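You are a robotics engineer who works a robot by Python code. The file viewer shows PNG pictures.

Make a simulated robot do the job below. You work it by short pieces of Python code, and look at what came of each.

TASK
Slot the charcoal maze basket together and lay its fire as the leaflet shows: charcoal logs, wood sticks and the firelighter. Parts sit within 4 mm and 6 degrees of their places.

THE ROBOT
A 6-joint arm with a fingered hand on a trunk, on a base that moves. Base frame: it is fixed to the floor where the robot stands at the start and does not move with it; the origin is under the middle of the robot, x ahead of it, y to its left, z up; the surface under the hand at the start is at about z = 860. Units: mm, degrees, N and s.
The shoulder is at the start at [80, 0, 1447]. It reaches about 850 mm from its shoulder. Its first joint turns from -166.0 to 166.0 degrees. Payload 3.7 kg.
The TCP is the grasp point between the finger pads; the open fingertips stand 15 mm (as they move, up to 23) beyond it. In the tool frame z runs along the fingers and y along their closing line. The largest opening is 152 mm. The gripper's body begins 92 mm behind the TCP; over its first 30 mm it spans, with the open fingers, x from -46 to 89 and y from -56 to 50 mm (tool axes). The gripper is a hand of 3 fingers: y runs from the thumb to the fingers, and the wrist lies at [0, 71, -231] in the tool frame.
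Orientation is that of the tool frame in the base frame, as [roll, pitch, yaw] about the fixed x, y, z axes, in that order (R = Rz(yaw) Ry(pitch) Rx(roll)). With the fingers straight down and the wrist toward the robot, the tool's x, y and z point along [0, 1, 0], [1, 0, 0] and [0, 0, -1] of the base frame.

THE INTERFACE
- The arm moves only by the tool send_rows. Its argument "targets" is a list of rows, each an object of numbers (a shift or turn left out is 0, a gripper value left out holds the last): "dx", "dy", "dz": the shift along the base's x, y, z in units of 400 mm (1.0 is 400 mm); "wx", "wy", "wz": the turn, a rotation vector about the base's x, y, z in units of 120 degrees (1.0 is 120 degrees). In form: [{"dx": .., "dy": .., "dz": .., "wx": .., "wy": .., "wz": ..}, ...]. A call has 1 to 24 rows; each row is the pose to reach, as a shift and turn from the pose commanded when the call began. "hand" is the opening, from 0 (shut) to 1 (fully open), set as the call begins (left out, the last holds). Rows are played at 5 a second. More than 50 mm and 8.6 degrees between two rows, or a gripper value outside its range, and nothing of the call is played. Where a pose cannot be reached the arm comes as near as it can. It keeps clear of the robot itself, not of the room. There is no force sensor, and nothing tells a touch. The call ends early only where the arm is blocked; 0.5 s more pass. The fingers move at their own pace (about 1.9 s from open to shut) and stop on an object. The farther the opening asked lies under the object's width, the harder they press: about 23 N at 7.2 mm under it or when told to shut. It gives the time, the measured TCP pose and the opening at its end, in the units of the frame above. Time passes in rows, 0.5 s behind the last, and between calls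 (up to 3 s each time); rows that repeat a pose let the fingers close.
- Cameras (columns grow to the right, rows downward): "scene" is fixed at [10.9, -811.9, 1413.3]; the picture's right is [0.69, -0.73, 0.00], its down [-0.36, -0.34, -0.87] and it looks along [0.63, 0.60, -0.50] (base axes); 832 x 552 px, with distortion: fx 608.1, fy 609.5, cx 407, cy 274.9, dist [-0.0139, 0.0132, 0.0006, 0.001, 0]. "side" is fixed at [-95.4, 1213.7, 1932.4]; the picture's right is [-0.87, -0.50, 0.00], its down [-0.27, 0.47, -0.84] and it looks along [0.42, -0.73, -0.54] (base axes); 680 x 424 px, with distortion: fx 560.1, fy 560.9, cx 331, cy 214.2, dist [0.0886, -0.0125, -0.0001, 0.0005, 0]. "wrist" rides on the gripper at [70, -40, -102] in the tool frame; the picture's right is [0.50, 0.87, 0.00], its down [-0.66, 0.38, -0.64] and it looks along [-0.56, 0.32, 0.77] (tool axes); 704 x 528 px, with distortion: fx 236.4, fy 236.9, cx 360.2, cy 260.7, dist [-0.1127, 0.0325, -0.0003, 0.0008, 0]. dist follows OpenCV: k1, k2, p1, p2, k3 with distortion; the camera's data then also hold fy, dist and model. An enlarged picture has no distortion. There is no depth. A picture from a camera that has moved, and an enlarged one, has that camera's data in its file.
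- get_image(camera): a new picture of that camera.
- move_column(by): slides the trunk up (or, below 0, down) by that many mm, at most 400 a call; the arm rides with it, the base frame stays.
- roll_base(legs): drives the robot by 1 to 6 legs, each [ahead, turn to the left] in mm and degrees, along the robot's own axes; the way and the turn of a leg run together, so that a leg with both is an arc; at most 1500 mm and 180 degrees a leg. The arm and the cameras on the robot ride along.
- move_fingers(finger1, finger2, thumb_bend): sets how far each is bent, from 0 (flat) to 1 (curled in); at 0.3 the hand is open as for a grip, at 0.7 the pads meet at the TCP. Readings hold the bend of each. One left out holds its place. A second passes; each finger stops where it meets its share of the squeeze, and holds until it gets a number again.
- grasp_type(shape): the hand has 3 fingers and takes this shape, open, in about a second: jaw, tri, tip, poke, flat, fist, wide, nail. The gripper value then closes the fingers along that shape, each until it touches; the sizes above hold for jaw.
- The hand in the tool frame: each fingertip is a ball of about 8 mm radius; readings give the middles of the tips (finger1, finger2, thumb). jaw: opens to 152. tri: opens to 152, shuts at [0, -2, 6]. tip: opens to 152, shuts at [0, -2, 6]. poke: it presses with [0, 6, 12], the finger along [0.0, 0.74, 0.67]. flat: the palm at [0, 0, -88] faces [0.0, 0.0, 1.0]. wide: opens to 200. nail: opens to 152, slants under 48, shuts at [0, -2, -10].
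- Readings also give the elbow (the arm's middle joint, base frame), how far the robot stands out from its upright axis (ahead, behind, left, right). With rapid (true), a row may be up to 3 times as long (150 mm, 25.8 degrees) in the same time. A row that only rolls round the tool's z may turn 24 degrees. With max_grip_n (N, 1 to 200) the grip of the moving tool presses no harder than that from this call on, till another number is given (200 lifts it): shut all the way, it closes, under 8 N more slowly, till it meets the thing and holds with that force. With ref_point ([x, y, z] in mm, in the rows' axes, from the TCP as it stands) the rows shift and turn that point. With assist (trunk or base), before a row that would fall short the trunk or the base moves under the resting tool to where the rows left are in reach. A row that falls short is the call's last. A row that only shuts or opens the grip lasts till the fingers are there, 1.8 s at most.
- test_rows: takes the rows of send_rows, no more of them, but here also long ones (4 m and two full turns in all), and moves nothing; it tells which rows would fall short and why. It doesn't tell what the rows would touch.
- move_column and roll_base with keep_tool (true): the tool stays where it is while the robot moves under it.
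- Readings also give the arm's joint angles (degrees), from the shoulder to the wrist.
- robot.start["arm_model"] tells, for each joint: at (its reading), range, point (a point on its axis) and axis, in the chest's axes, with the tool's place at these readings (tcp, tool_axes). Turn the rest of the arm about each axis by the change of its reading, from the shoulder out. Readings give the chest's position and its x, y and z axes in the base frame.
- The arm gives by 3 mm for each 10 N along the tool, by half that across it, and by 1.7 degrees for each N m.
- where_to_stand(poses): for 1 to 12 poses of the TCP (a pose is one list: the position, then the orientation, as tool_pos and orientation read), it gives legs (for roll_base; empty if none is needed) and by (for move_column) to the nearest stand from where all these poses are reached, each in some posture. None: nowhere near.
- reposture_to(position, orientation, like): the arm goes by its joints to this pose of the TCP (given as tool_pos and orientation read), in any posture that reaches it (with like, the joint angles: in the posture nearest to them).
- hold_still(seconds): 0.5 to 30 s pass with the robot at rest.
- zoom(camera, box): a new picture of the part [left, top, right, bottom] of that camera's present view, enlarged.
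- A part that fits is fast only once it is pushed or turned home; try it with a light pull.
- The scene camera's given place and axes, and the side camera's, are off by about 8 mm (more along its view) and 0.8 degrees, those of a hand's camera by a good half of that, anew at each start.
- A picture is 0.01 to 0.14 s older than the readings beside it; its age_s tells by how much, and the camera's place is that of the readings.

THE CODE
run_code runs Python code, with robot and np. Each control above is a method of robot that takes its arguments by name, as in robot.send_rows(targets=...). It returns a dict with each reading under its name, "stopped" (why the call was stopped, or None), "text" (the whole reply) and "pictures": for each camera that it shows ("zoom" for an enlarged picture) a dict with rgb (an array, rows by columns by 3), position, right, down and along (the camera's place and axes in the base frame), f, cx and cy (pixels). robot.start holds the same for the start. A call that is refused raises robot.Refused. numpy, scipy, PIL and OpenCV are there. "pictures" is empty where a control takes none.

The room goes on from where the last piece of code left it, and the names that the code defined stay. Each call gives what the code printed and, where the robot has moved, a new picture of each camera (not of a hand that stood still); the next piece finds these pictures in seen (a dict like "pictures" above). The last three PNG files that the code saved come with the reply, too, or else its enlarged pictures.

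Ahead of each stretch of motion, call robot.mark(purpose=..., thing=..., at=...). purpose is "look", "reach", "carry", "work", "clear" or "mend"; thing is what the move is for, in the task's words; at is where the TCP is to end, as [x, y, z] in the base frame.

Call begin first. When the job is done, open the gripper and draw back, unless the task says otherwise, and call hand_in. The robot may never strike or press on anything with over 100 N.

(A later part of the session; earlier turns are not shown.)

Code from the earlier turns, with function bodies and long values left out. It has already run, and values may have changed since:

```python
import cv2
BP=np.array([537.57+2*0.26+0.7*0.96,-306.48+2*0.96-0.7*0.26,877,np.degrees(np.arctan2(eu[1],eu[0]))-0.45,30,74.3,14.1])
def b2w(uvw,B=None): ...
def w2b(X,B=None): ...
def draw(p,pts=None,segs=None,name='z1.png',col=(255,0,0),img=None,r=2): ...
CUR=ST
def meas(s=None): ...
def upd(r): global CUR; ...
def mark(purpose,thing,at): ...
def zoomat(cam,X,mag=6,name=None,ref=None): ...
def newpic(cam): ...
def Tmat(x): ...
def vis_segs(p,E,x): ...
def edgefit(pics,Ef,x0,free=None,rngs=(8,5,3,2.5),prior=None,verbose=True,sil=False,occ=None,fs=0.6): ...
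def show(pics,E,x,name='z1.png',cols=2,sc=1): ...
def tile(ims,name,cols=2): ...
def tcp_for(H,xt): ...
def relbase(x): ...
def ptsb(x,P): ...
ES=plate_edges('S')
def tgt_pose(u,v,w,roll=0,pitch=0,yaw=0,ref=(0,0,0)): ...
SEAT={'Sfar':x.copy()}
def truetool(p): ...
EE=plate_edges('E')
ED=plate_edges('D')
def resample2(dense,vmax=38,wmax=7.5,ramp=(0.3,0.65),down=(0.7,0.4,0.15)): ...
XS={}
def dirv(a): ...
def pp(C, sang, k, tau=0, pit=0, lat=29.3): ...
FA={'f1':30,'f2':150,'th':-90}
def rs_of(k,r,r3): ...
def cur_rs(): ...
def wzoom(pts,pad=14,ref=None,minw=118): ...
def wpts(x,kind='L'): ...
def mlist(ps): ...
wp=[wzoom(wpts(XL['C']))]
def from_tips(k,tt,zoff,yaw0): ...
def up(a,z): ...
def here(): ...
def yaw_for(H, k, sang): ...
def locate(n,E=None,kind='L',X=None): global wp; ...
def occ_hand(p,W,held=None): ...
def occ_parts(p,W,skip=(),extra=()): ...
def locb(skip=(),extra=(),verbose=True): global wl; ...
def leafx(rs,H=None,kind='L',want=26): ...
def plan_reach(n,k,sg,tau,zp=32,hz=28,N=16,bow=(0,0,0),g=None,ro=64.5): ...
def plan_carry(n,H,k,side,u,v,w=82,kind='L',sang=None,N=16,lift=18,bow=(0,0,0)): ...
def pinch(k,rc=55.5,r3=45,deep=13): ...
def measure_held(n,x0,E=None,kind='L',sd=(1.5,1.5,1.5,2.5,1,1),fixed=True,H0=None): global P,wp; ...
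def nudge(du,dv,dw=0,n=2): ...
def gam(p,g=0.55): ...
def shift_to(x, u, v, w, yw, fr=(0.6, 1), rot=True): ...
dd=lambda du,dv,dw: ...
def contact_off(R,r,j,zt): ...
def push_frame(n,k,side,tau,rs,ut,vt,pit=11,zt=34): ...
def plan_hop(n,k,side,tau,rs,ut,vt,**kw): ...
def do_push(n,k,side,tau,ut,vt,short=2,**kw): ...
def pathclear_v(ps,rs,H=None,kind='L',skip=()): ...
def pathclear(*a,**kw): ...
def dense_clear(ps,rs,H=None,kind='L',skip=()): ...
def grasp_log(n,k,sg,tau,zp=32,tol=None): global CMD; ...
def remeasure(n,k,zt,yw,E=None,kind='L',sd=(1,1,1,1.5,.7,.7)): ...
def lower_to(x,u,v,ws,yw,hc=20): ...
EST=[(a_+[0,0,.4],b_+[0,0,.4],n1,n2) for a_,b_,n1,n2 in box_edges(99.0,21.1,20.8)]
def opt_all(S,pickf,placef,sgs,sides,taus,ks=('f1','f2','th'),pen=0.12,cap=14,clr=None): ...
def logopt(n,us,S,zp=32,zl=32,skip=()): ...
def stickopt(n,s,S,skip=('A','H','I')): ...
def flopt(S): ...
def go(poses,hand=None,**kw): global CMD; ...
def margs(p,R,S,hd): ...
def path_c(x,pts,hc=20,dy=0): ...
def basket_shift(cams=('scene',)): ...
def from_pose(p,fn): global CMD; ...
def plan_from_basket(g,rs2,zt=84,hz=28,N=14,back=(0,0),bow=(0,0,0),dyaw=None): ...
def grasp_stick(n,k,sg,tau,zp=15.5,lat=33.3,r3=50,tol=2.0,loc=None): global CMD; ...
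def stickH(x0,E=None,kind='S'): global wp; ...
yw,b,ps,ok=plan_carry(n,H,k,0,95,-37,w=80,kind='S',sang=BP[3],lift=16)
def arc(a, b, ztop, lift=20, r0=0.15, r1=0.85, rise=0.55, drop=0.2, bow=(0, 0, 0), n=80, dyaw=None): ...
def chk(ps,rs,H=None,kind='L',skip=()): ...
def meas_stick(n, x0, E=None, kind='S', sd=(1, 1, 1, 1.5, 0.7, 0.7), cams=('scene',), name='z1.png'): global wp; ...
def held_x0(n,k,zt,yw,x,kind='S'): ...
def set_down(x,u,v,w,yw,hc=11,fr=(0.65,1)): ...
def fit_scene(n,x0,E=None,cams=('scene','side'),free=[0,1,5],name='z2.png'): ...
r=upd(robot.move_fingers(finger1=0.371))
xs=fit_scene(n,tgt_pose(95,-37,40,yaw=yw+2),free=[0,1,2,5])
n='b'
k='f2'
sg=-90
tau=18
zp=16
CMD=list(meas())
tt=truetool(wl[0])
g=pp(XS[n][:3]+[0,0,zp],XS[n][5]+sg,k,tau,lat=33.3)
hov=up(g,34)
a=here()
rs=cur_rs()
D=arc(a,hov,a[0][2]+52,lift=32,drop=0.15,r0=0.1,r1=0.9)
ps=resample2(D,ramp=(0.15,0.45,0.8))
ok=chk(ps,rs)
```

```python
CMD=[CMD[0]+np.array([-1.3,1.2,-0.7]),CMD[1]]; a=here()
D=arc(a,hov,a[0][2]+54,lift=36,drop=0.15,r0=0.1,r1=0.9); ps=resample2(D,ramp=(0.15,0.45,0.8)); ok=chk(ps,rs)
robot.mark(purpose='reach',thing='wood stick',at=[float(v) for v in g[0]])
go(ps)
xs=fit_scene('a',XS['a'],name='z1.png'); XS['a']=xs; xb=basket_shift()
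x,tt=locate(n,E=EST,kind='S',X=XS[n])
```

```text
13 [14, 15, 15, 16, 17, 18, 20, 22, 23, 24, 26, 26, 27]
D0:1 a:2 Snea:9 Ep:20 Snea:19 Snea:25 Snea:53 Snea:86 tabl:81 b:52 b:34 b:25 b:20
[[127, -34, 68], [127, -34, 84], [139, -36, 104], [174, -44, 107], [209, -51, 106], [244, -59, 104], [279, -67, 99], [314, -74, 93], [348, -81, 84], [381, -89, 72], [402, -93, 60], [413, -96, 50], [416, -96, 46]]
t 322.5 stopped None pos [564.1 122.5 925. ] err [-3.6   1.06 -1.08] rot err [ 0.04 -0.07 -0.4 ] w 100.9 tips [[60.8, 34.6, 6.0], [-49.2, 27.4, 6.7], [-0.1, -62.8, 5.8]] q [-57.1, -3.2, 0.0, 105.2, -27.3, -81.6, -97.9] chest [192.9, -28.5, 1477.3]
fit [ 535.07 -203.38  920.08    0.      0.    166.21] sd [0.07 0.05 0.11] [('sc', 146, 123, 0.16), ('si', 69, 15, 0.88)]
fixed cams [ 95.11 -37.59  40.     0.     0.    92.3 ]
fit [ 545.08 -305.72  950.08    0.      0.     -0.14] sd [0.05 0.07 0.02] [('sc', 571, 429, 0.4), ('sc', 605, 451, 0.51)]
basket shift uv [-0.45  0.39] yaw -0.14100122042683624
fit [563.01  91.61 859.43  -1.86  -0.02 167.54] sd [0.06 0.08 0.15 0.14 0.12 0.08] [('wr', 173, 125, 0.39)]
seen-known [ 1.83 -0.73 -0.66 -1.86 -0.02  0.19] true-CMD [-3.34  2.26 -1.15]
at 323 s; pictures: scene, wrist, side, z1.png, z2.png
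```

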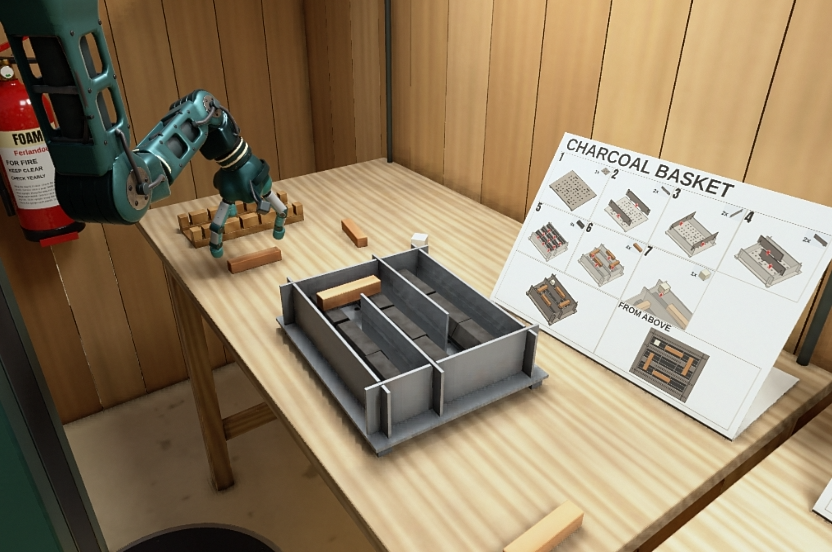

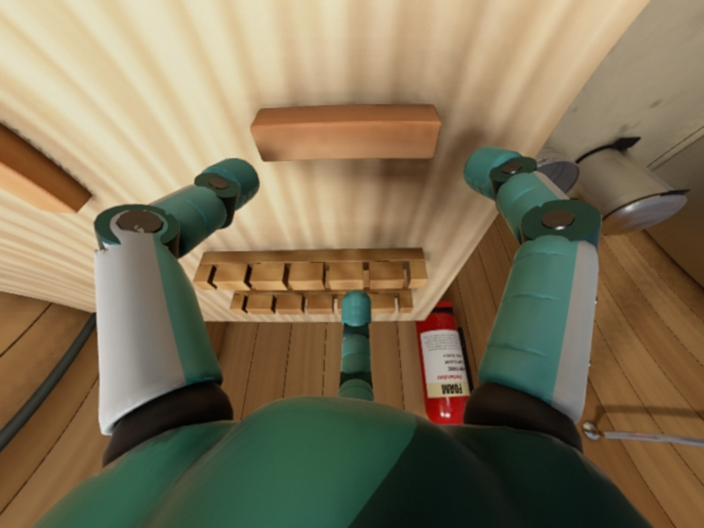

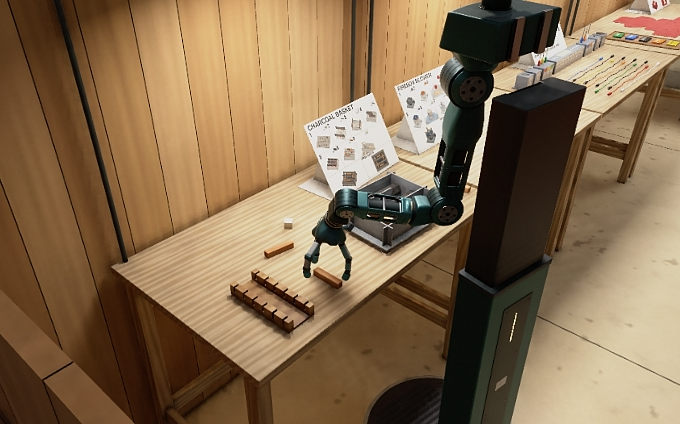

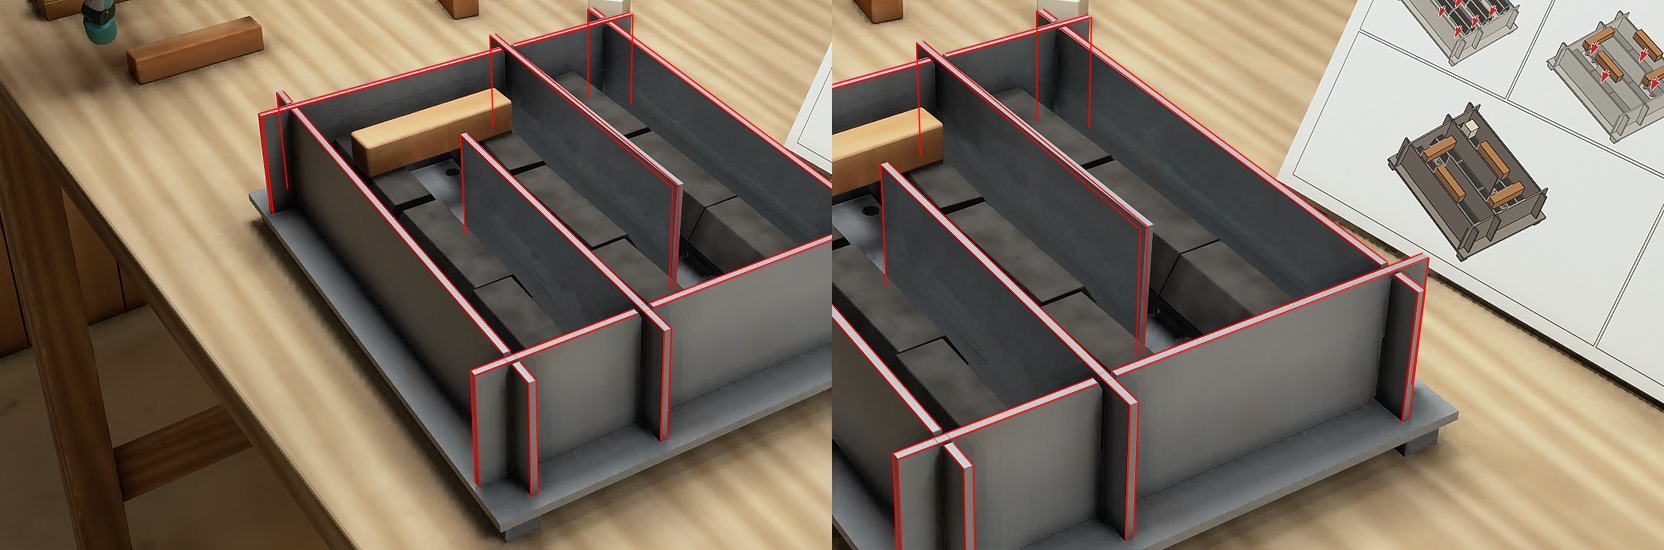

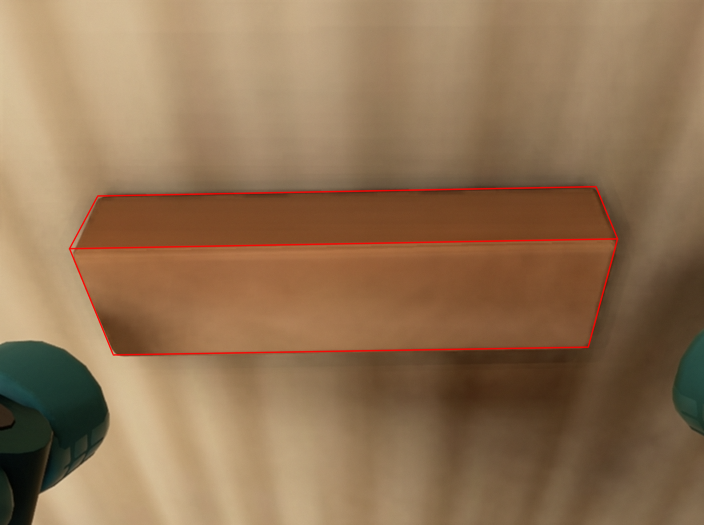

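```python
def fit_plate(nm,free=[0,1,2,3,4,5],name='z1.png',upd_=False):
    xx=SEAT[nm]; E={'S':ES,'E':EE,'D':ED}[nm[0]]; R,t=Tmat(xx); A=np.array([e[0] for e in E]); lo,hi=A[:,0].min(),A[:,0].max()
    Pq=[zoomat(c,t+R@np.array([s,0,50])) for c in ('scene',) for s in (lo+40,(lo+hi)/2,hi-40)]+[zoomat('side',t+R@np.array([s,0,50])) for s in (lo+50,hi-50)]
    E2=[e for e in E if min(e[0][2],e[1][2])>69 and np.linalg.norm(e[0]-e[1])>12 or abs(e[0][2]-e[1][2])>60]
    oc=lambda p,W:occ_hand(p,W)|occ_parts(p,W,())
    x=edgefit(Pq,lambda y:E2,xx,free=free,rngs=(12,8,5,3,2.5),occ=oc,prior=lambda y:(y-xx)/np.array([2,2,2,3,1,1]))
    print(nm,'now',relbase(x),'before',relbase(xx),'top ends',ptsb(x,[(lo,0,70),(hi,0,70)]).round(1).tolist(),'before',ptsb(xx,[(lo,0,70),(hi,0,70)]).round(1).tolist())
    tile([draw(p,None,vis_segs(p,E2,x),name=None) for p in (Pq[0],Pq[2],Pq[3],Pq[4])],name,cols=2)
    if upd_: SEAT[nm]=x
    return x
xd=fit_plate('D0')
```

```text
fit [ 580.55 -312.61  878.49    1.19   -0.51   73.64] sd [0.17 0.15 0.15 0.16 0.08 0.04] [('sc', 146, 31, 0.46), ('sc', 161, 39, 0.76), ('sc', 139, 25, 1.11), ('si', 95, 26, 0.84), ('si', 95, 31, 0.63)]
D0 now [ 2.76 36.38 -1.59  1.19 -0.51 -0.27] before [ 0.24 36.72 -0.06 -0.25 -0.02 -0.01] top ends [[-53.4, 37.6, 67.9], [159.1, 38.6, 69.8]] before [[-55.3, 36.4, 69.9], [157.2, 36.4, 70.0]]
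at 323 s; pictures: z1.png
```

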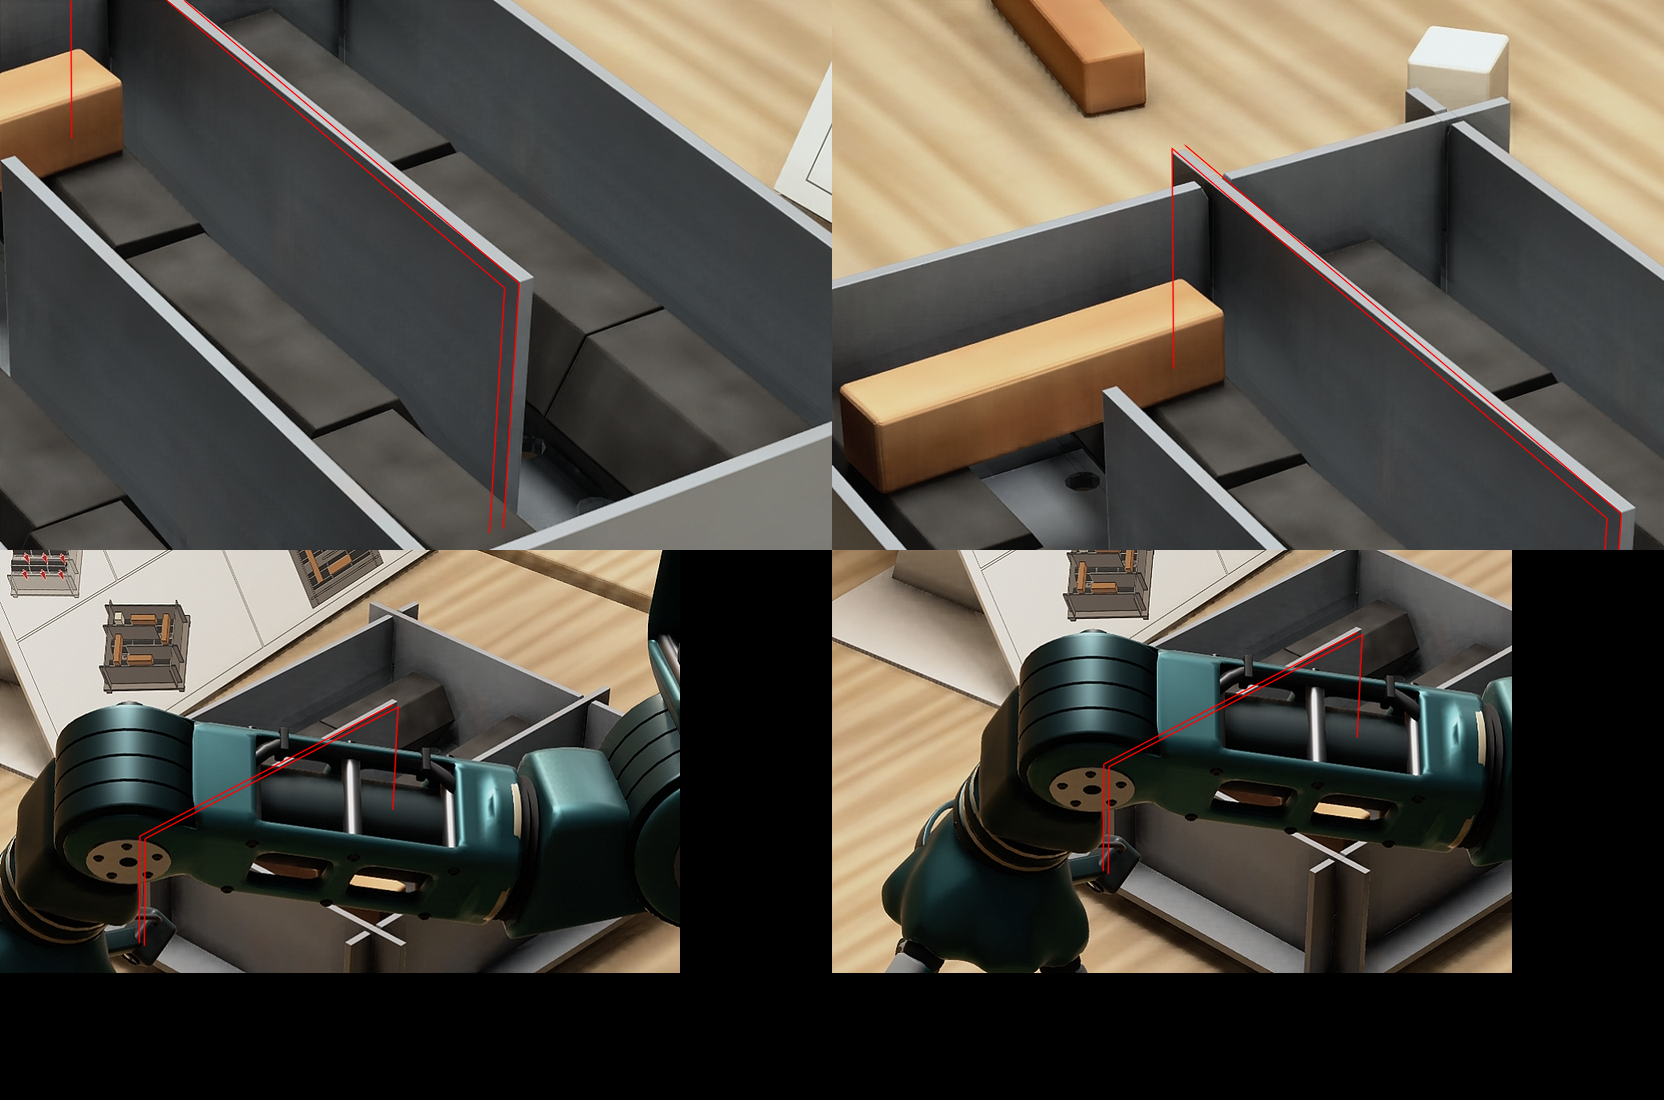

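```python
nm='D0'; xx=SEAT[nm]; R,t=Tmat(xx)
Pq=[zoomat('scene',t+R@np.array([s,0,50])) for s in (-30,50,130)]+[zoomat('side',t+R@np.array([-40,0,50]))]
E2=[e for e in ED if min(e[0][2],e[1][2])>69 or abs(e[0][2]-e[1][2])>60]
def occD(p,W):
    o=occ_hand(p,W)|occ_parts(p,W,())
    B=np.array([w2b(w) for w in W]); o|=(B[:,0]>130)&(B[:,2]<62)
    if p is Pq[3]: o|=(B[:,0]>-15)|(B[:,2]<55)
    return o
x0=xx.copy(); x0[:3]=b2w([0.2,37.8,0]); x0[3]=1.2; x0[5]+=0.6
x=edgefit(Pq,lambda y:E2,x0,rngs=(6,5,3,2.5),occ=occD,prior=lambda y:(y-x0)/np.array([1,1,.5,3,.5,1]))
print(relbase(x),ptsb(x,[(-55.5,0,70),(-55.5,0,0),(137,0,70),(137,0,0)]).round(1).tolist())
tile([draw(p,None,vis_segs(p,E2,x),name=None) for p in Pq],'z1.png',cols=2)
print([ (np.round(e[0],1).tolist(),np.round(e[1],1).tolist()) for e in ED if e[0][1]>0 and e[1][1]>0])
```

```text
fit [ 580.56 -315.77  880.16    1.63    0.07   74.62] sd [0.46 0.37 0.33 0.14 0.05 0.05] [('sc', 137, 124, 0.14), ('sc', 164, 146, 0.21), ('sc', 137, 119, 0.16), ('si', 95, 13, 0.22)]
[-0.27 37.26  0.08  1.63  0.07  0.71] [[-55.7, 39.9, 70.1], [-55.8, 38.0, 0.1], [136.8, 37.5, 69.9], [136.7, 35.6, -0.1]]
[([-55.5, 2.0, 0.0], [-35.1, 2.0, 0.0]), ([-35.1, 2.0, 0.0], [-35.1, 2.0, -7.0]), ([-35.1, 2.0, -7.0], [-32.1, 2.0, -11.0]), ([-32.1, 2.0, -11.0], [-8.1, 2.0, -11.0]), ([-8.1, 2.0, -11.0], [-5.1, 2.0, -7.0]), ([-5.1, 2.0, -7.0], [-5.1, 2.0, 0.0]), ([-5.1, 2.0, 0.0], [132.4, 2.0, 0.0]), ([132.4, 2.0, 0.0], [134.4, 2.0, 4.0]), ([134.4, 2.0, 4.0], [134.4, 2.0, 35.5]), ([134.4, 2.0, 35.5], [139.6, 2.0, 35.5]), ([139.6, 2.0, 35.5], [139.6, 2.0, 4.0]), ([139.6, 2.0, 4.0], [141.6, 2.0, 0.0]), ([141.6, 2.0, 0.0], [157.0, 2.0, 0.0]), ([157.0, 2.0, 0.0], [157.0, 2.0, 70.0]), ([157.0, 2.0, 70.0], [-55.5, 2.0, 70.0]), ([-55.5, 2.0, 70.0], [-55.5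, 2.0, 0.0])]
at 323 s; pictures: z1.png
```

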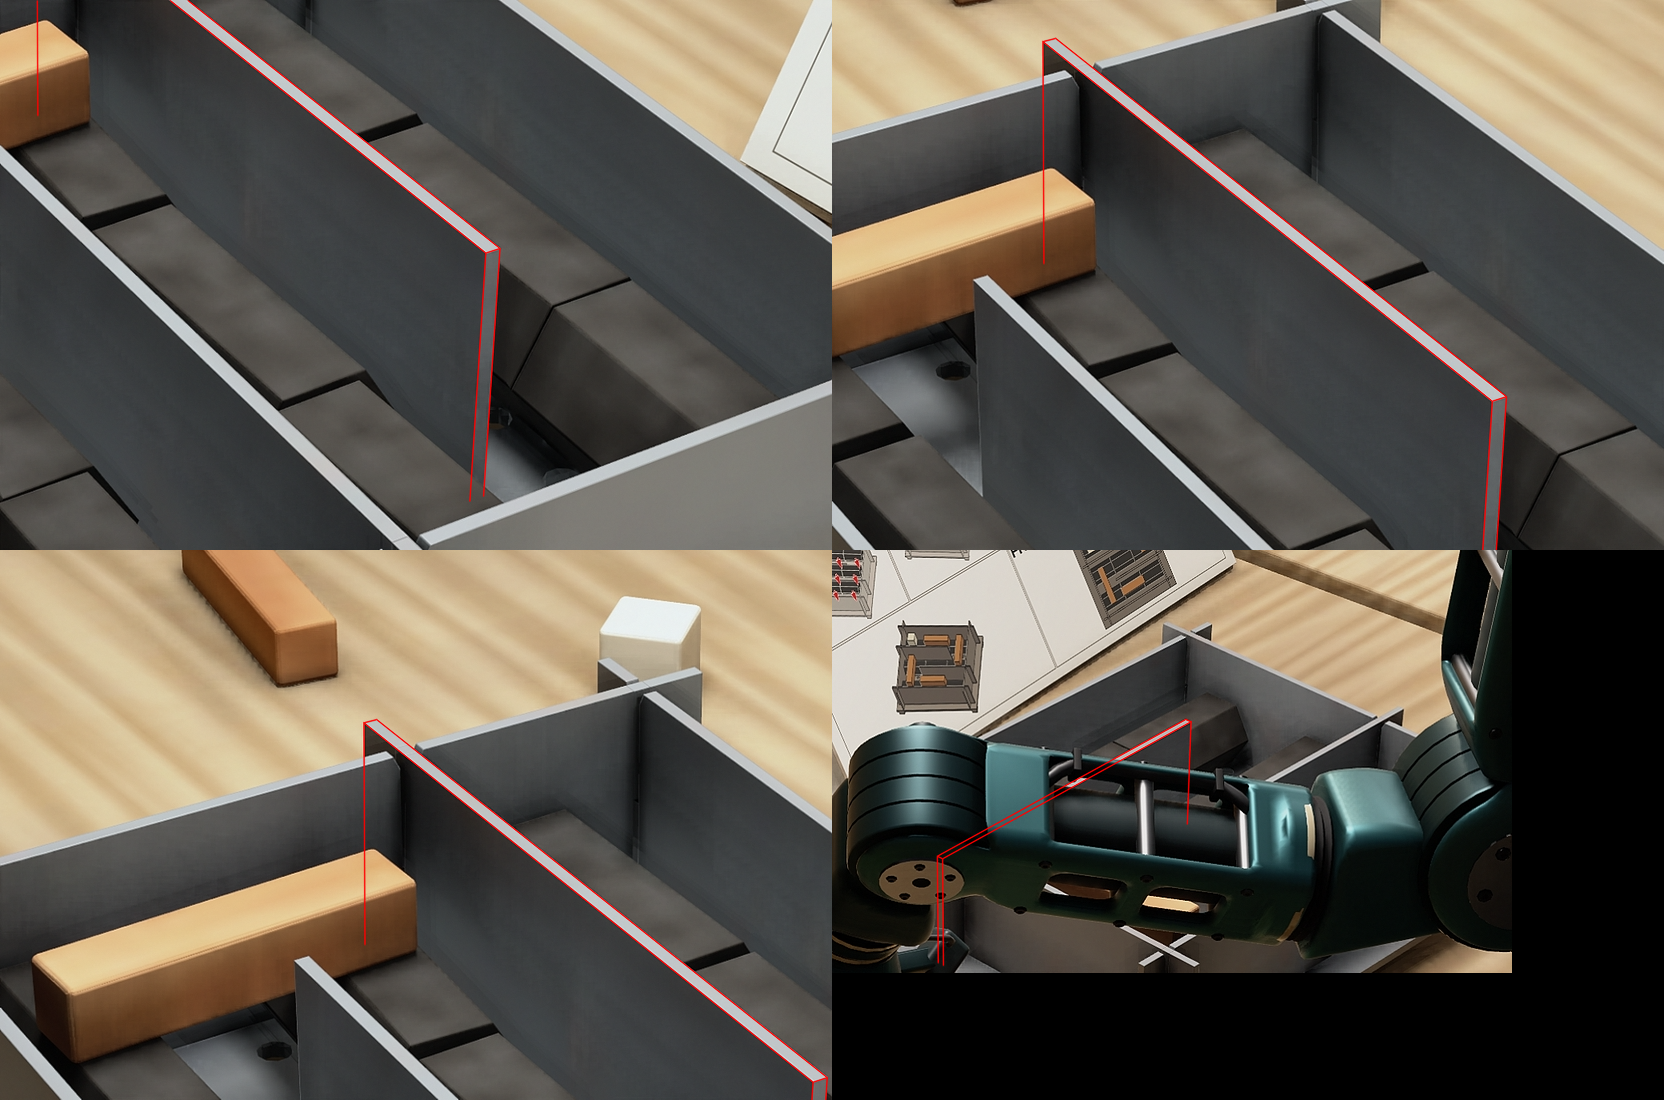

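```python
SEAT['D0']=x.copy()
def fit_plate(nm,upd_=True,rngs=(5,4,3,2.5)):
    xx=SEAT[nm]; E={'S':ES,'E':EE,'D':ED}[nm[0]]; R,t=Tmat(xx); A=np.array([e[0] for e in E]); lo,hi=A[:,0].min(),A[:,0].max()
    Pq=[zoomat('scene',t+R@np.array([s,0,50])) for s in (lo+30,(lo+hi)/2,hi-30)]
    E2=[e for e in E if min(e[0][2],e[1][2])>69 and np.linalg.norm(e[0]-e[1])>12 or abs(e[0][2]-e[1][2])>60]
    oc=lambda p,W:occ_hand(p,W)|occ_parts(p,W,())
    x=edgefit(Pq,lambda y:E2,xx,rngs=rngs,occ=oc,prior=lambda y:(y-xx)/np.array([.3,.3,.1,1,.1,.3]),verbose=False)
    print(nm,'now',relbase(x),'top ends',ptsb(x,[(lo,0,70),(hi,0,70)]).round(1).tolist(),'before',ptsb(xx,[(lo,0,70),(hi,0,70)]).round(1).tolist())
    if upd_: SEAT[nm]=x
    return [draw(p,None,vis_segs(p,E2,x),name=None) for p in (Pq[0],Pq[2])]
ims=[]
for nm in ('Snear','Ep','D180','Em','Sfar'): ims+=[cv2.resize(i,None,fx=.55,fy=.55,interpolation=cv2.INTER_AREA) for i in fit_plate(nm,upd_=False)]
tile(ims,'z1.png',cols=4)
```

```text
Snear now [   0.7  -110.88   -0.24   -0.04   -0.05   -0.2 ] top ends [[-156.4, -111.5, 69.6], [157.6, -110.4, 69.9]] before [[-156.5, -111.7, 69.6], [157.5, -110.8, 69.9]]
Ep now [139.2    0.32  -0.11  -1.8    0.05  89.77] top ends [[136.5, 131.2, 70.0], [137.5, -130.7, 69.7]] before [[136.5, 131.0, 69.9], [136.9, -131.0, 69.9]]
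D180 now [ -0.37 -37.17  -0.18  -0.06  -0.   179.76] top ends [[55.1, -36.9, 69.8], [-157.4, -37.8, 69.8]] before [[55.3, -37.6, 69.8], [-157.2, -37.7, 70.0]]
Em now [-137.67   -0.92   -0.1     0.27   -0.11  -90.47] top ends [[-136.9, -132.1, 69.7], [-139.1, 129.9, 70.1]] before [[-136.7, -132.2, 69.8], [-137.5, 129.8, 70.1]]
Sfar now [ -0.29 111.38  -0.27  -0.22  -0.16  -0.05] top ends [[-157.5, 111.0, 69.3], [156.5, 111.3, 70.2]] before [[-156.8, 110.3, 69.6], [157.2, 111.9, 69.9]]
at 323 s; pictures: z1.png
```

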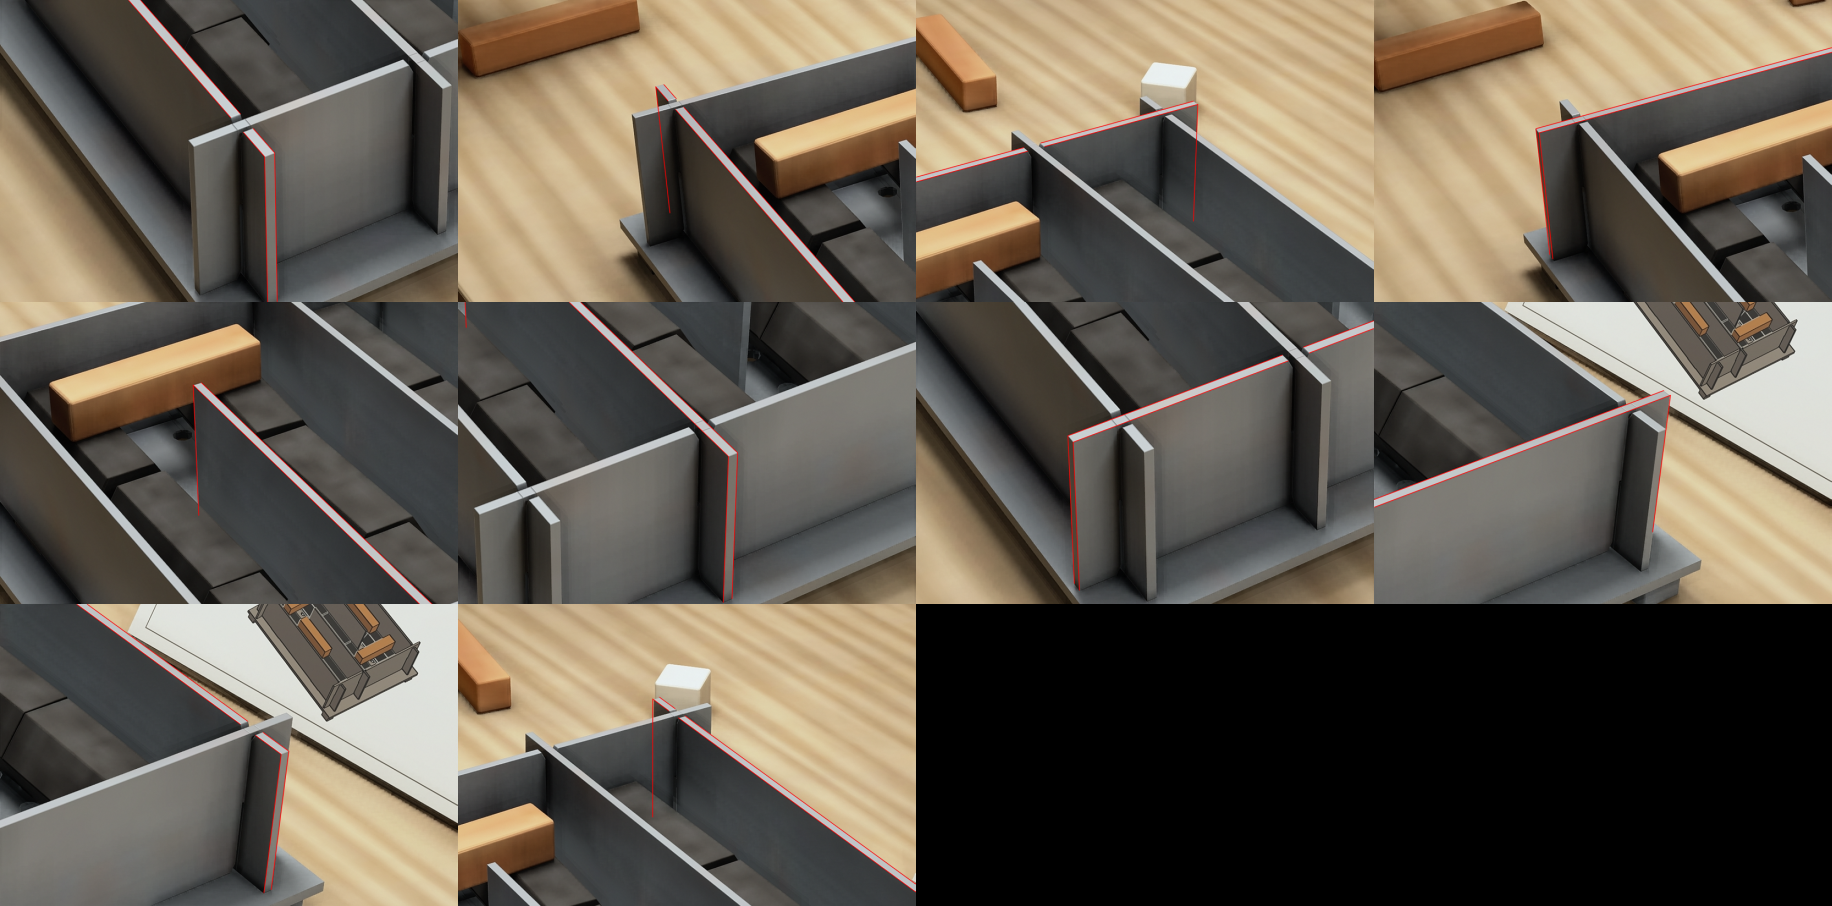

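```python
def grasp_stick(n,k,sg,tau,zp=15.5,lat=33.3,r3=50,tol=2.5,hand=None,zs=(19,8,2,0)):
    global CMD
    x,tt=locate(n,E=EST,kind='S',X=XS[n]); d=(x-XS[n])[:3]; assert np.abs(d).max()<7 and abs(x[5]-XS[n][5])<4
    CMD=[tt[0]-d,tt[1]]; XS[n][5]=x[5]
    g=pp(XS[n][:3]+[0,0,zp],XS[n][5]+sg,k,tau,lat=lat); mark('reach','wood stick',g[0]); go([up(g,z) for z in zs],hand=hand)
    x,tt=locate(n,E=EST,kind='S',X=XS[n]); d=(x-XS[n])[:3]; e=tt[0]-d-g[0]; print('error',e)
    if max(abs(e[2]),abs(e@dirv(XS[n][5]+90)),abs(e@dirv(XS[n][5]))/2)>tol: go([(CMD[0]-e,CMD[1])])
    pinch(k,rc=63.6,r3=r3)
    wpn=newpic('wrist'); tt=truetool(wpn); x0=from_tips(k,tt,zp+min(max(e[2],-tol),tol),XS[n][5]); x0[2]=XS[n][2]+d[2]
    wp[:]=[wzoom(wpts(x0,'S'),ref=wpn)]; x=edgefit(wp,lambda y:EST,x0,rngs=(12,8,5,3,2.5),prior=lambda y:(y-x0)/np.array([2,2,.3,2,.5,2])); Rp,tp=Tmat(x); H=(tt[1].T@Rp,(tp-tt[0])@tt[1])
    print('tips in stick',(((np.array(CUR['fingertips'])@tt[1].T+tt[0])-tp)@Rp).round(1).tolist(),'moved',x-XS[n]); show(wp,EST,x,'z2.png',cols=1); CMD=[tt[0]-d,tt[1]]; return x,H
x,H=grasp_stick(n,k,sg,tau,zp=16,hand=(72-8)/76,zs=(30,20,9,2.5,0))
```

```text
fit [563.    91.6  859.42  -1.84  -0.02 167.55] sd [0.06 0.08 0.15 0.14 0.12 0.08] [('wr', 173, 127, 0.4)]
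seen-known [ 1.83 -0.74 -0.66 -1.84 -0.02  0.2 ] true-CMD [-3.34  2.26 -1.15]
t 323.8 stopped None pos [569.8 119.1 895.4] err [ 2.2  -2.36  3.32] rot err [0.16 0.21 0.29] w 128.1 tips [[61.7, 36.3, 6.8], [-61.9, 36.0, 5.9], [-0.3, -73.6, 6.2]] q [-55.9, -3.0, 0.0, 98.6, -27.3, -74.9, -96.6] chest [192.8, -28.6, 1477.3]
fit [562.49  91.42 861.43   0.7    0.38 167.28] sd [0.07 0.07 0.09 0.15 0.3  0.21] [('wr', 174, 151, 0.21)]
seen-known [ 1.31 -0.92  1.35  0.7   0.38 -0.27] true-CMD [ 1.44 -0.63  3.35]
error [ 1.44 -0.63  3.35]
t 324.3 stopped None pos [567.7 119.2 890.2] err [ 1.54 -2.89  1.47] rot err [0.16 0.21 0.29] w 128.1 tips [[61.7, 36.3, 6.8], [-61.9, 36.0, 5.9], [-0.3, -73.6, 6.2]] q [-56.1, -3.0, 0.0, 97.6, -27.5, -74.2, -95.9] chest [192.8, -28.5, 1477.3]
t 325.4 stopped None pos [567.5 119.1 889.9] err [ 1.34 -2.99  1.17] rot err [ 0.1  -0.    0.23] w 96.5 tips [[53.5, 31.0, 6.7], [-46.4, 25.6, 5.9], [-0.1, -68.0, 5.6]] q [-56.1, -3.0, 0.0, 97.6, -27.5, -74.1, -95.9] chest [192.8, -28.6, 1477.3]
[0.42, 0.47, 0.42] [61.8, 53.0, 68.0]
fit [565.26  93.04 861.14  -2.64  -0.05 166.07] sd [0.1  0.08 0.11 0.15 0.25 0.19] [('wr', 174, 145, 0.21)]
tips in stick [[55.8, 0.4, 14.4], [3.6, -81.8, 37.5], [-56.8, 0.2, 14.4]] moved [ 4.08  0.7   1.06 -2.64 -0.05 -1.48]
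at 325 s; pictures: scene, wrist, side, z2.png
```

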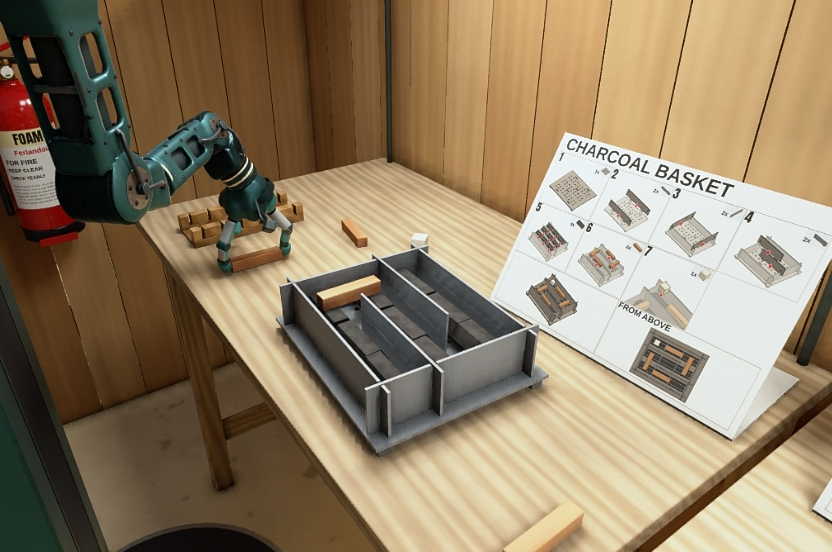

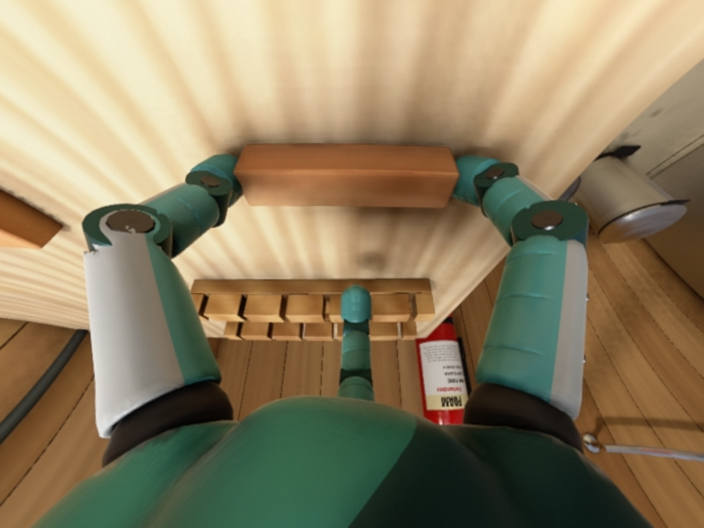

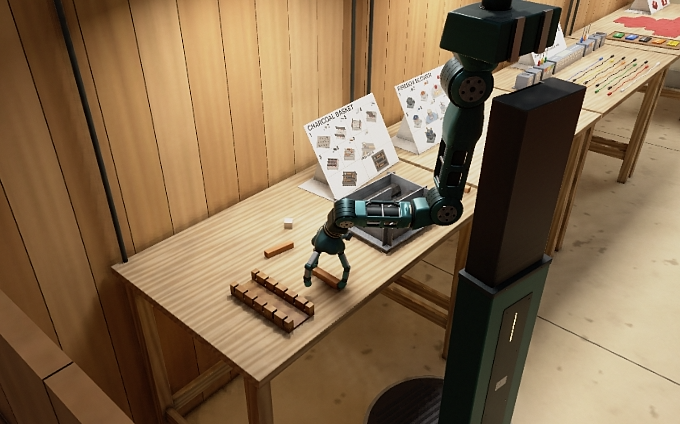

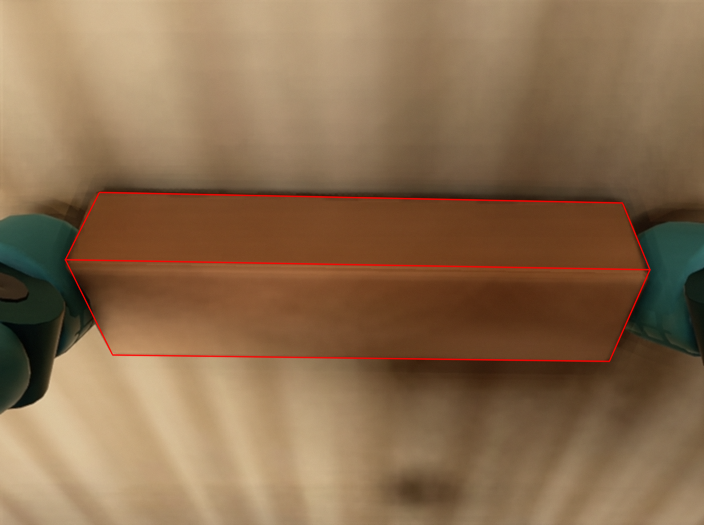

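```python
def levelH(x):
    tt=truetool(wp[0]); x=x.copy(); c=np.array(Tmat(x)[0]@[0,0,11])+x[:3]; x[3:5]=0; x[:3]=c-[0,0,11]; Rp,tp=Tmat(x); return (tt[1].T@Rp,(tp-tt[0])@tt[1])
H=levelH(x); rs=cur_rs()
yw=yaw_for(H,k,BP[3]-90); b=tcp_for(H,tgt_pose(0,-74.08,79,yaw=yw)); print(yw)
ps=resample2(arc(here(),b,b[0][2]+22,lift=30,r0=0.02,r1=0.95,drop=0.25),ramp=(0.15,0.4,0.75)); ok=chk(ps,rs,H,'S',(n,)); print(ok)
```

```text
0
18 [26, 26, 27, 21, 15, 10, 7, 4, 2, 2, 2, 3, 4, 5, 7, 9, 11, 11]
tabl:1 tabl:8 tabl:26 tabl:50 tabl:69 tabl:81 tabl:90 Snea:81 Ep:53 Ep:27 Ep:19 Ep:19 Ep:17 Ep:16 Snea:17 a:20 Snea:24 Snea:25
[[416, -96, 16], [416, -96, 30], [413, -96, 56], [395, -94, 76], [372, -91, 89], [346, -88, 98], [318, -84, 105], [288, -81, 110], [258, -77, 113], [226, -73, 116], [193, -69, 117], [158, -65, 118], [122, -60, 117], [85, -56, 116], [49, -51, 114], [23, -48, 112], [8, -46, 110], [3, -46, 109]]
True
at 325 s; pictures: none, as the robot has not moved
```

```python
def best_arc(a,b,ztop,rs,H=None,kind='L',skip=(),lifts=(30,),need=10,bows=((0,0,0),),drop=0.25,ramp=(0.15,0.4,0.75),dyaw=None,nend=0):
    res=[]
    for lift in lifts:
      for bow in bows:
        for r0,r1 in ((0,0.6),(0,0.8),(0.02,0.95),(0.15,0.85),(0.2,1),(0.35,1)):
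            ps=resample2(arc(a,b,ztop,lift=lift,r0=r0,r1=r1,drop=drop,bow=bow,dyaw=dyaw),ramp=ramp); m=min(mlist(ps)); c=min(q[1] for q in pathclear_v(ps[3:len(ps)-nend],rs,H,kind,skip))
            res.append((min(m,8)-0.35*len(ps)-3*max(0,need-c),m,c,len(ps),lift,bow,r0,r1,ps))
    res.sort(key=lambda r:-r[0]); print([r[1:8] for r in res[:4]]); return res[0][-1]
vd=b2w([0,1,0])-b2w([0,0,0])
ps=best_arc(here(),b,b[0][2]+22,rs,H,'S',(n,),bows=[(0,0,0),tuple((vd*30).round()),tuple((vd*60).round())],need=14); ok=chk(ps,rs,H,'S',(n,))
```

```text
[(9, 16, 19, 30, (0, 0, 0), 0.2, 1), (9, 17, 19, 30, (np.float64(29.0), np.float64(-8.0), np.float64(0.0)), 0.2, 1), (9, 15, 19, 30, (np.float64(58.0), np.float64(-17.0), np.float64(0.0)), 0.2, 1), (11, 16, 20, 30, (0, 0, 0), 0.35, 1)]
19 [26, 26, 26, 24, 23, 19, 16, 14, 12, 11, 10, 9, 9, 9, 10, 10, 11, 11, 11]
tabl:1 tabl:8 tabl:26 tabl:52 tabl:74 tabl:86 tabl:94 Ep:70 Ep:41 Ep:21 Ep:19 Ep:19 Ep:18 Ep:17 Ep:16 Snea:16 Snea:18 Snea:22 Snea:24
[[416, -96, 15], [416, -96, 30], [413, -96, 56], [388, -93, 81], [355, -89, 95], [325, -85, 103], [296, -82, 109], [268, -78, 112], [240, -75, 115], [213, -71, 116], [185, -68, 117], [158, -65, 118], [130, -61, 118], [102, -58, 117], [74, -54, 116], [44, -51, 114], [22, -48, 112], [8, -46, 110], [3, -46, 109]]
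at 325 s; pictures: none, as the robot has not moved
```

```python
robot.mark(purpose='carry',thing='wood stick',at=[float(v) for v in b[0]])
go(ps)
x,H=meas_stick(n,held_x0(n,k,14.5,yw,tgt_pose(0,-74.08,79,yaw=yw)))
xs=fit_scene(n,x,free=[0,1,2,5])
```

```text
t 329.5 stopped None pos [ 504.2 -292.6  988. ] err [ 2.56 -2.98 -1.38] rot err [ 0.03 -0.14 -0.12] w 96.5 tips [[53.5, 31.0, 6.7], [-45.4, 26.4, 6.1], [0.7, -67.2, 5.0]] q [14.8, -2.5, 0.0, 118.5, -33.2, -102.8, -89.0] chest [192.6, -28.7, 1477.3]
fit [ 475.84 -287.2   957.38    1.     -0.74   74.41] sd [0.1  0.09 0.11 0.17 0.18 0.15] [('wr', 175, 150, 0.27), ('sc', 135, 19, 1.24)]
rel [ -1.84 -71.27  77.29   1.    -0.74   0.5 ] centre [ -1.98 -71.08  88.29] dc [-0.4 -1.1 -1.7 -0.1  0.1  0.1] true-CMD [ 1.76 -2.78 -1.38] tips in part [[55.6, 0.6, 14.1], [4.2, -79.0, 42.8], [-55.8, 1.9, 15.5]] tips [[53.6, -72.1, 92.1], [2.5, 8.4, 118.7], [-57.9, -72.4, 92.1]]
fit [ 475.42 -287.59  958.33    1.     -0.74   74.41] sd [0.19 0.24 0.18 0.09] [('sc', 135, 69, 0.19), ('si', 66, 31, 0.39)]
fixed cams [ -2.33 -71.56  78.25   1.    -0.74   0.5 ]
at 330 s; pictures: scene, wrist, side, z1.png, z2.png
```

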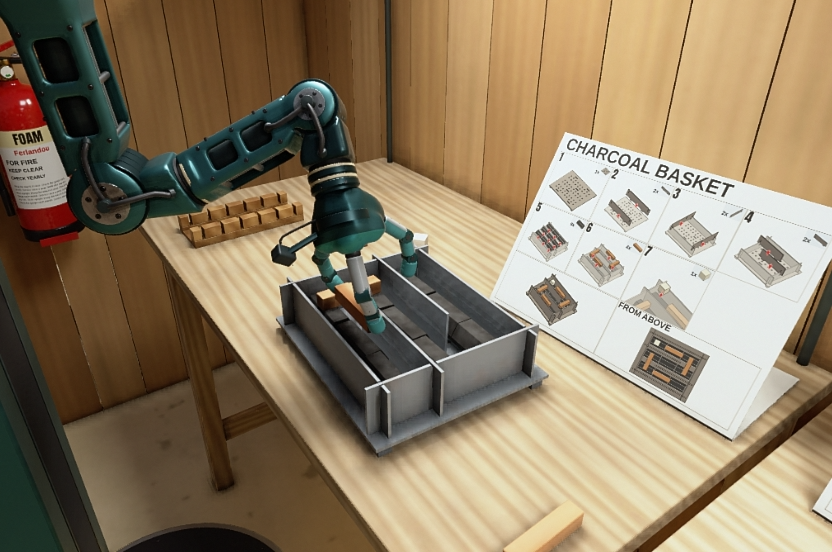

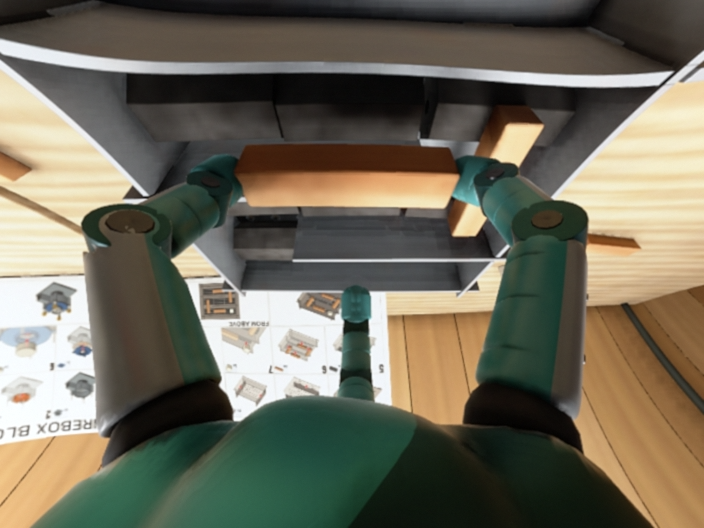

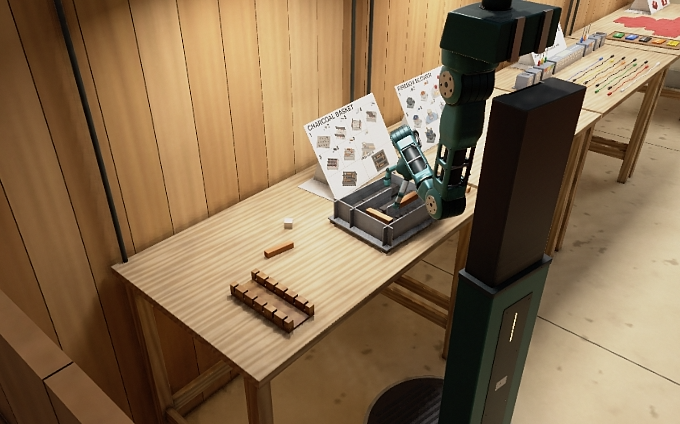

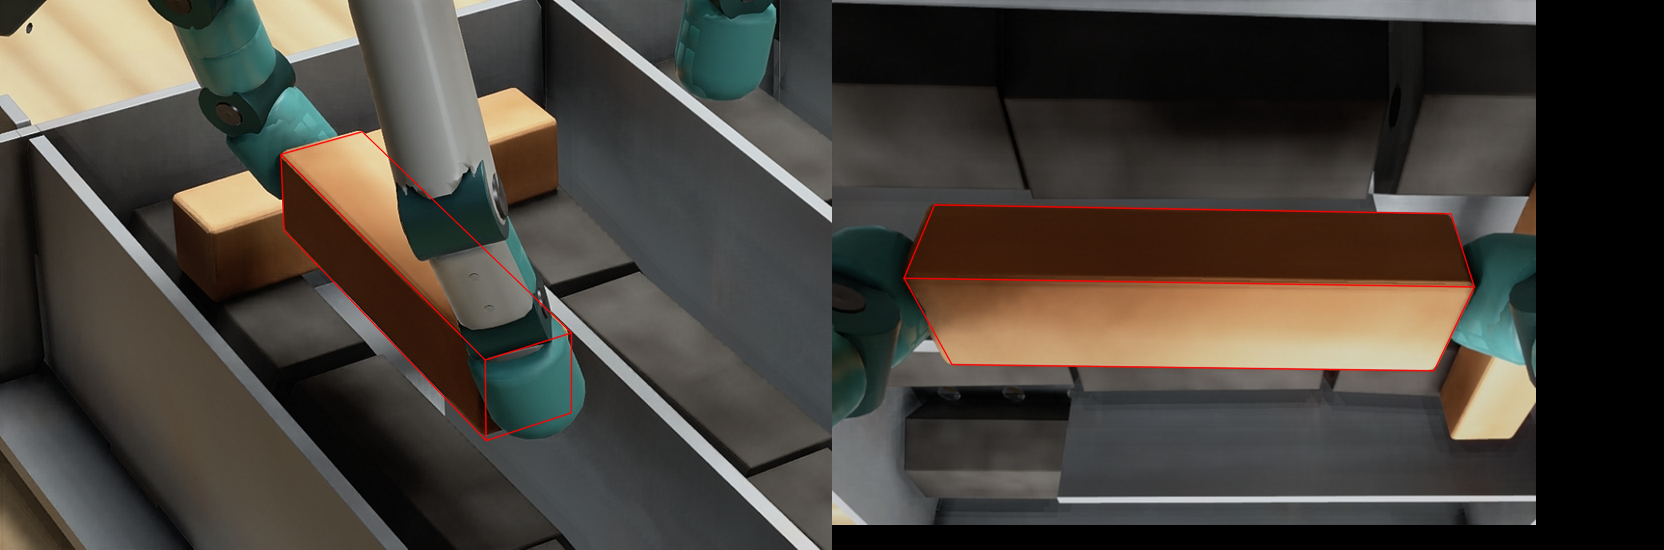

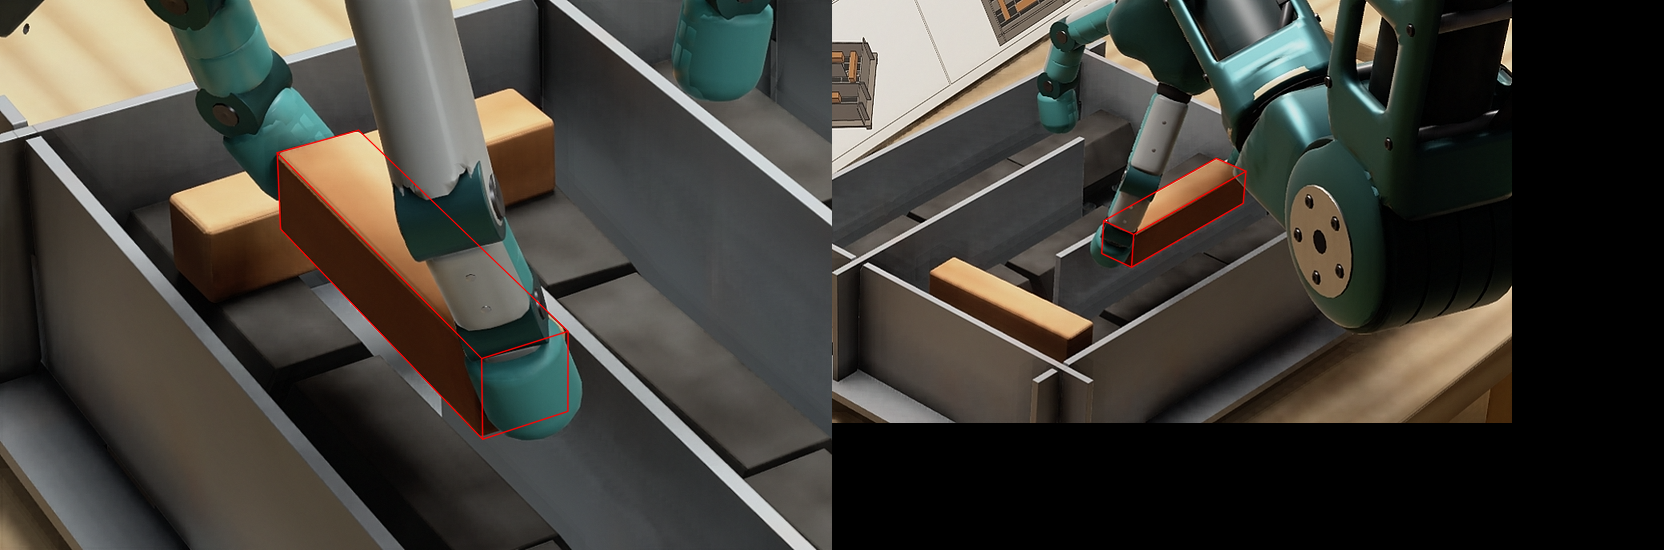

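```python
xm=(x+xs)/2
lower_to(xm,0,-73.6,[72,60,49,44],yw,hc=11)
x,H=meas_stick(n,held_x0(n,k,14.5,yw,tgt_pose(0,-73.6,44,yaw=yw)))
xs=fit_scene(n,x,free=[0,1,2,5])
```

```text
t 330.8 stopped None pos [ 502.1 -289.7  954.4] err [ 2.12 -2.88 -1.21] rot err [ 0.03 -0.28  0.01] w 96.5 tips [[53.5, 31.0, 6.7], [-45.4, 26.4, 6.1], [0.7, -67.2, 5.0]] q [14.7, -4.5, 0.0, 113.0, -32.6, -96.5, -84.7] chest [192.7, -28.7, 1477.3]
fit [ 473.2  -284.51  923.87    1.46    0.08   73.94] sd [0.06 0.08 0.07 0.17 0.2  0.17] [('wr', 175, 142, 0.21), ('sc', 135, 24, 1.11)]
rel [  0.01 -74.55  43.78   1.46   0.08   0.03] centre [  0.02 -74.27  54.78] dc [ 0.5 -1.6  1.  -0.1 -0.1 -0.1] true-CMD [ 1.62 -2.6  -1.79] tips in part [[55.9, 0.4, 13.8], [4.8, -79.3, 42.9], [-55.6, 0.9, 14.4]] tips [[55.9, -74.6, 57.5], [4.9, 5.8, 84.6], [-55.6, -75.0, 58.2]]
fit [ 473.25 -284.92  924.1     1.46    0.08   73.99] sd [0.23 0.3  0.24 0.09] [('sc', 135, 67, 0.2), ('si', 66, 18, 0.54)]
fixed cams [ -0.37 -74.4   44.01   1.46   0.08   0.08]
at 331 s; pictures: scene, wrist, side, z1.png, z2.png
```

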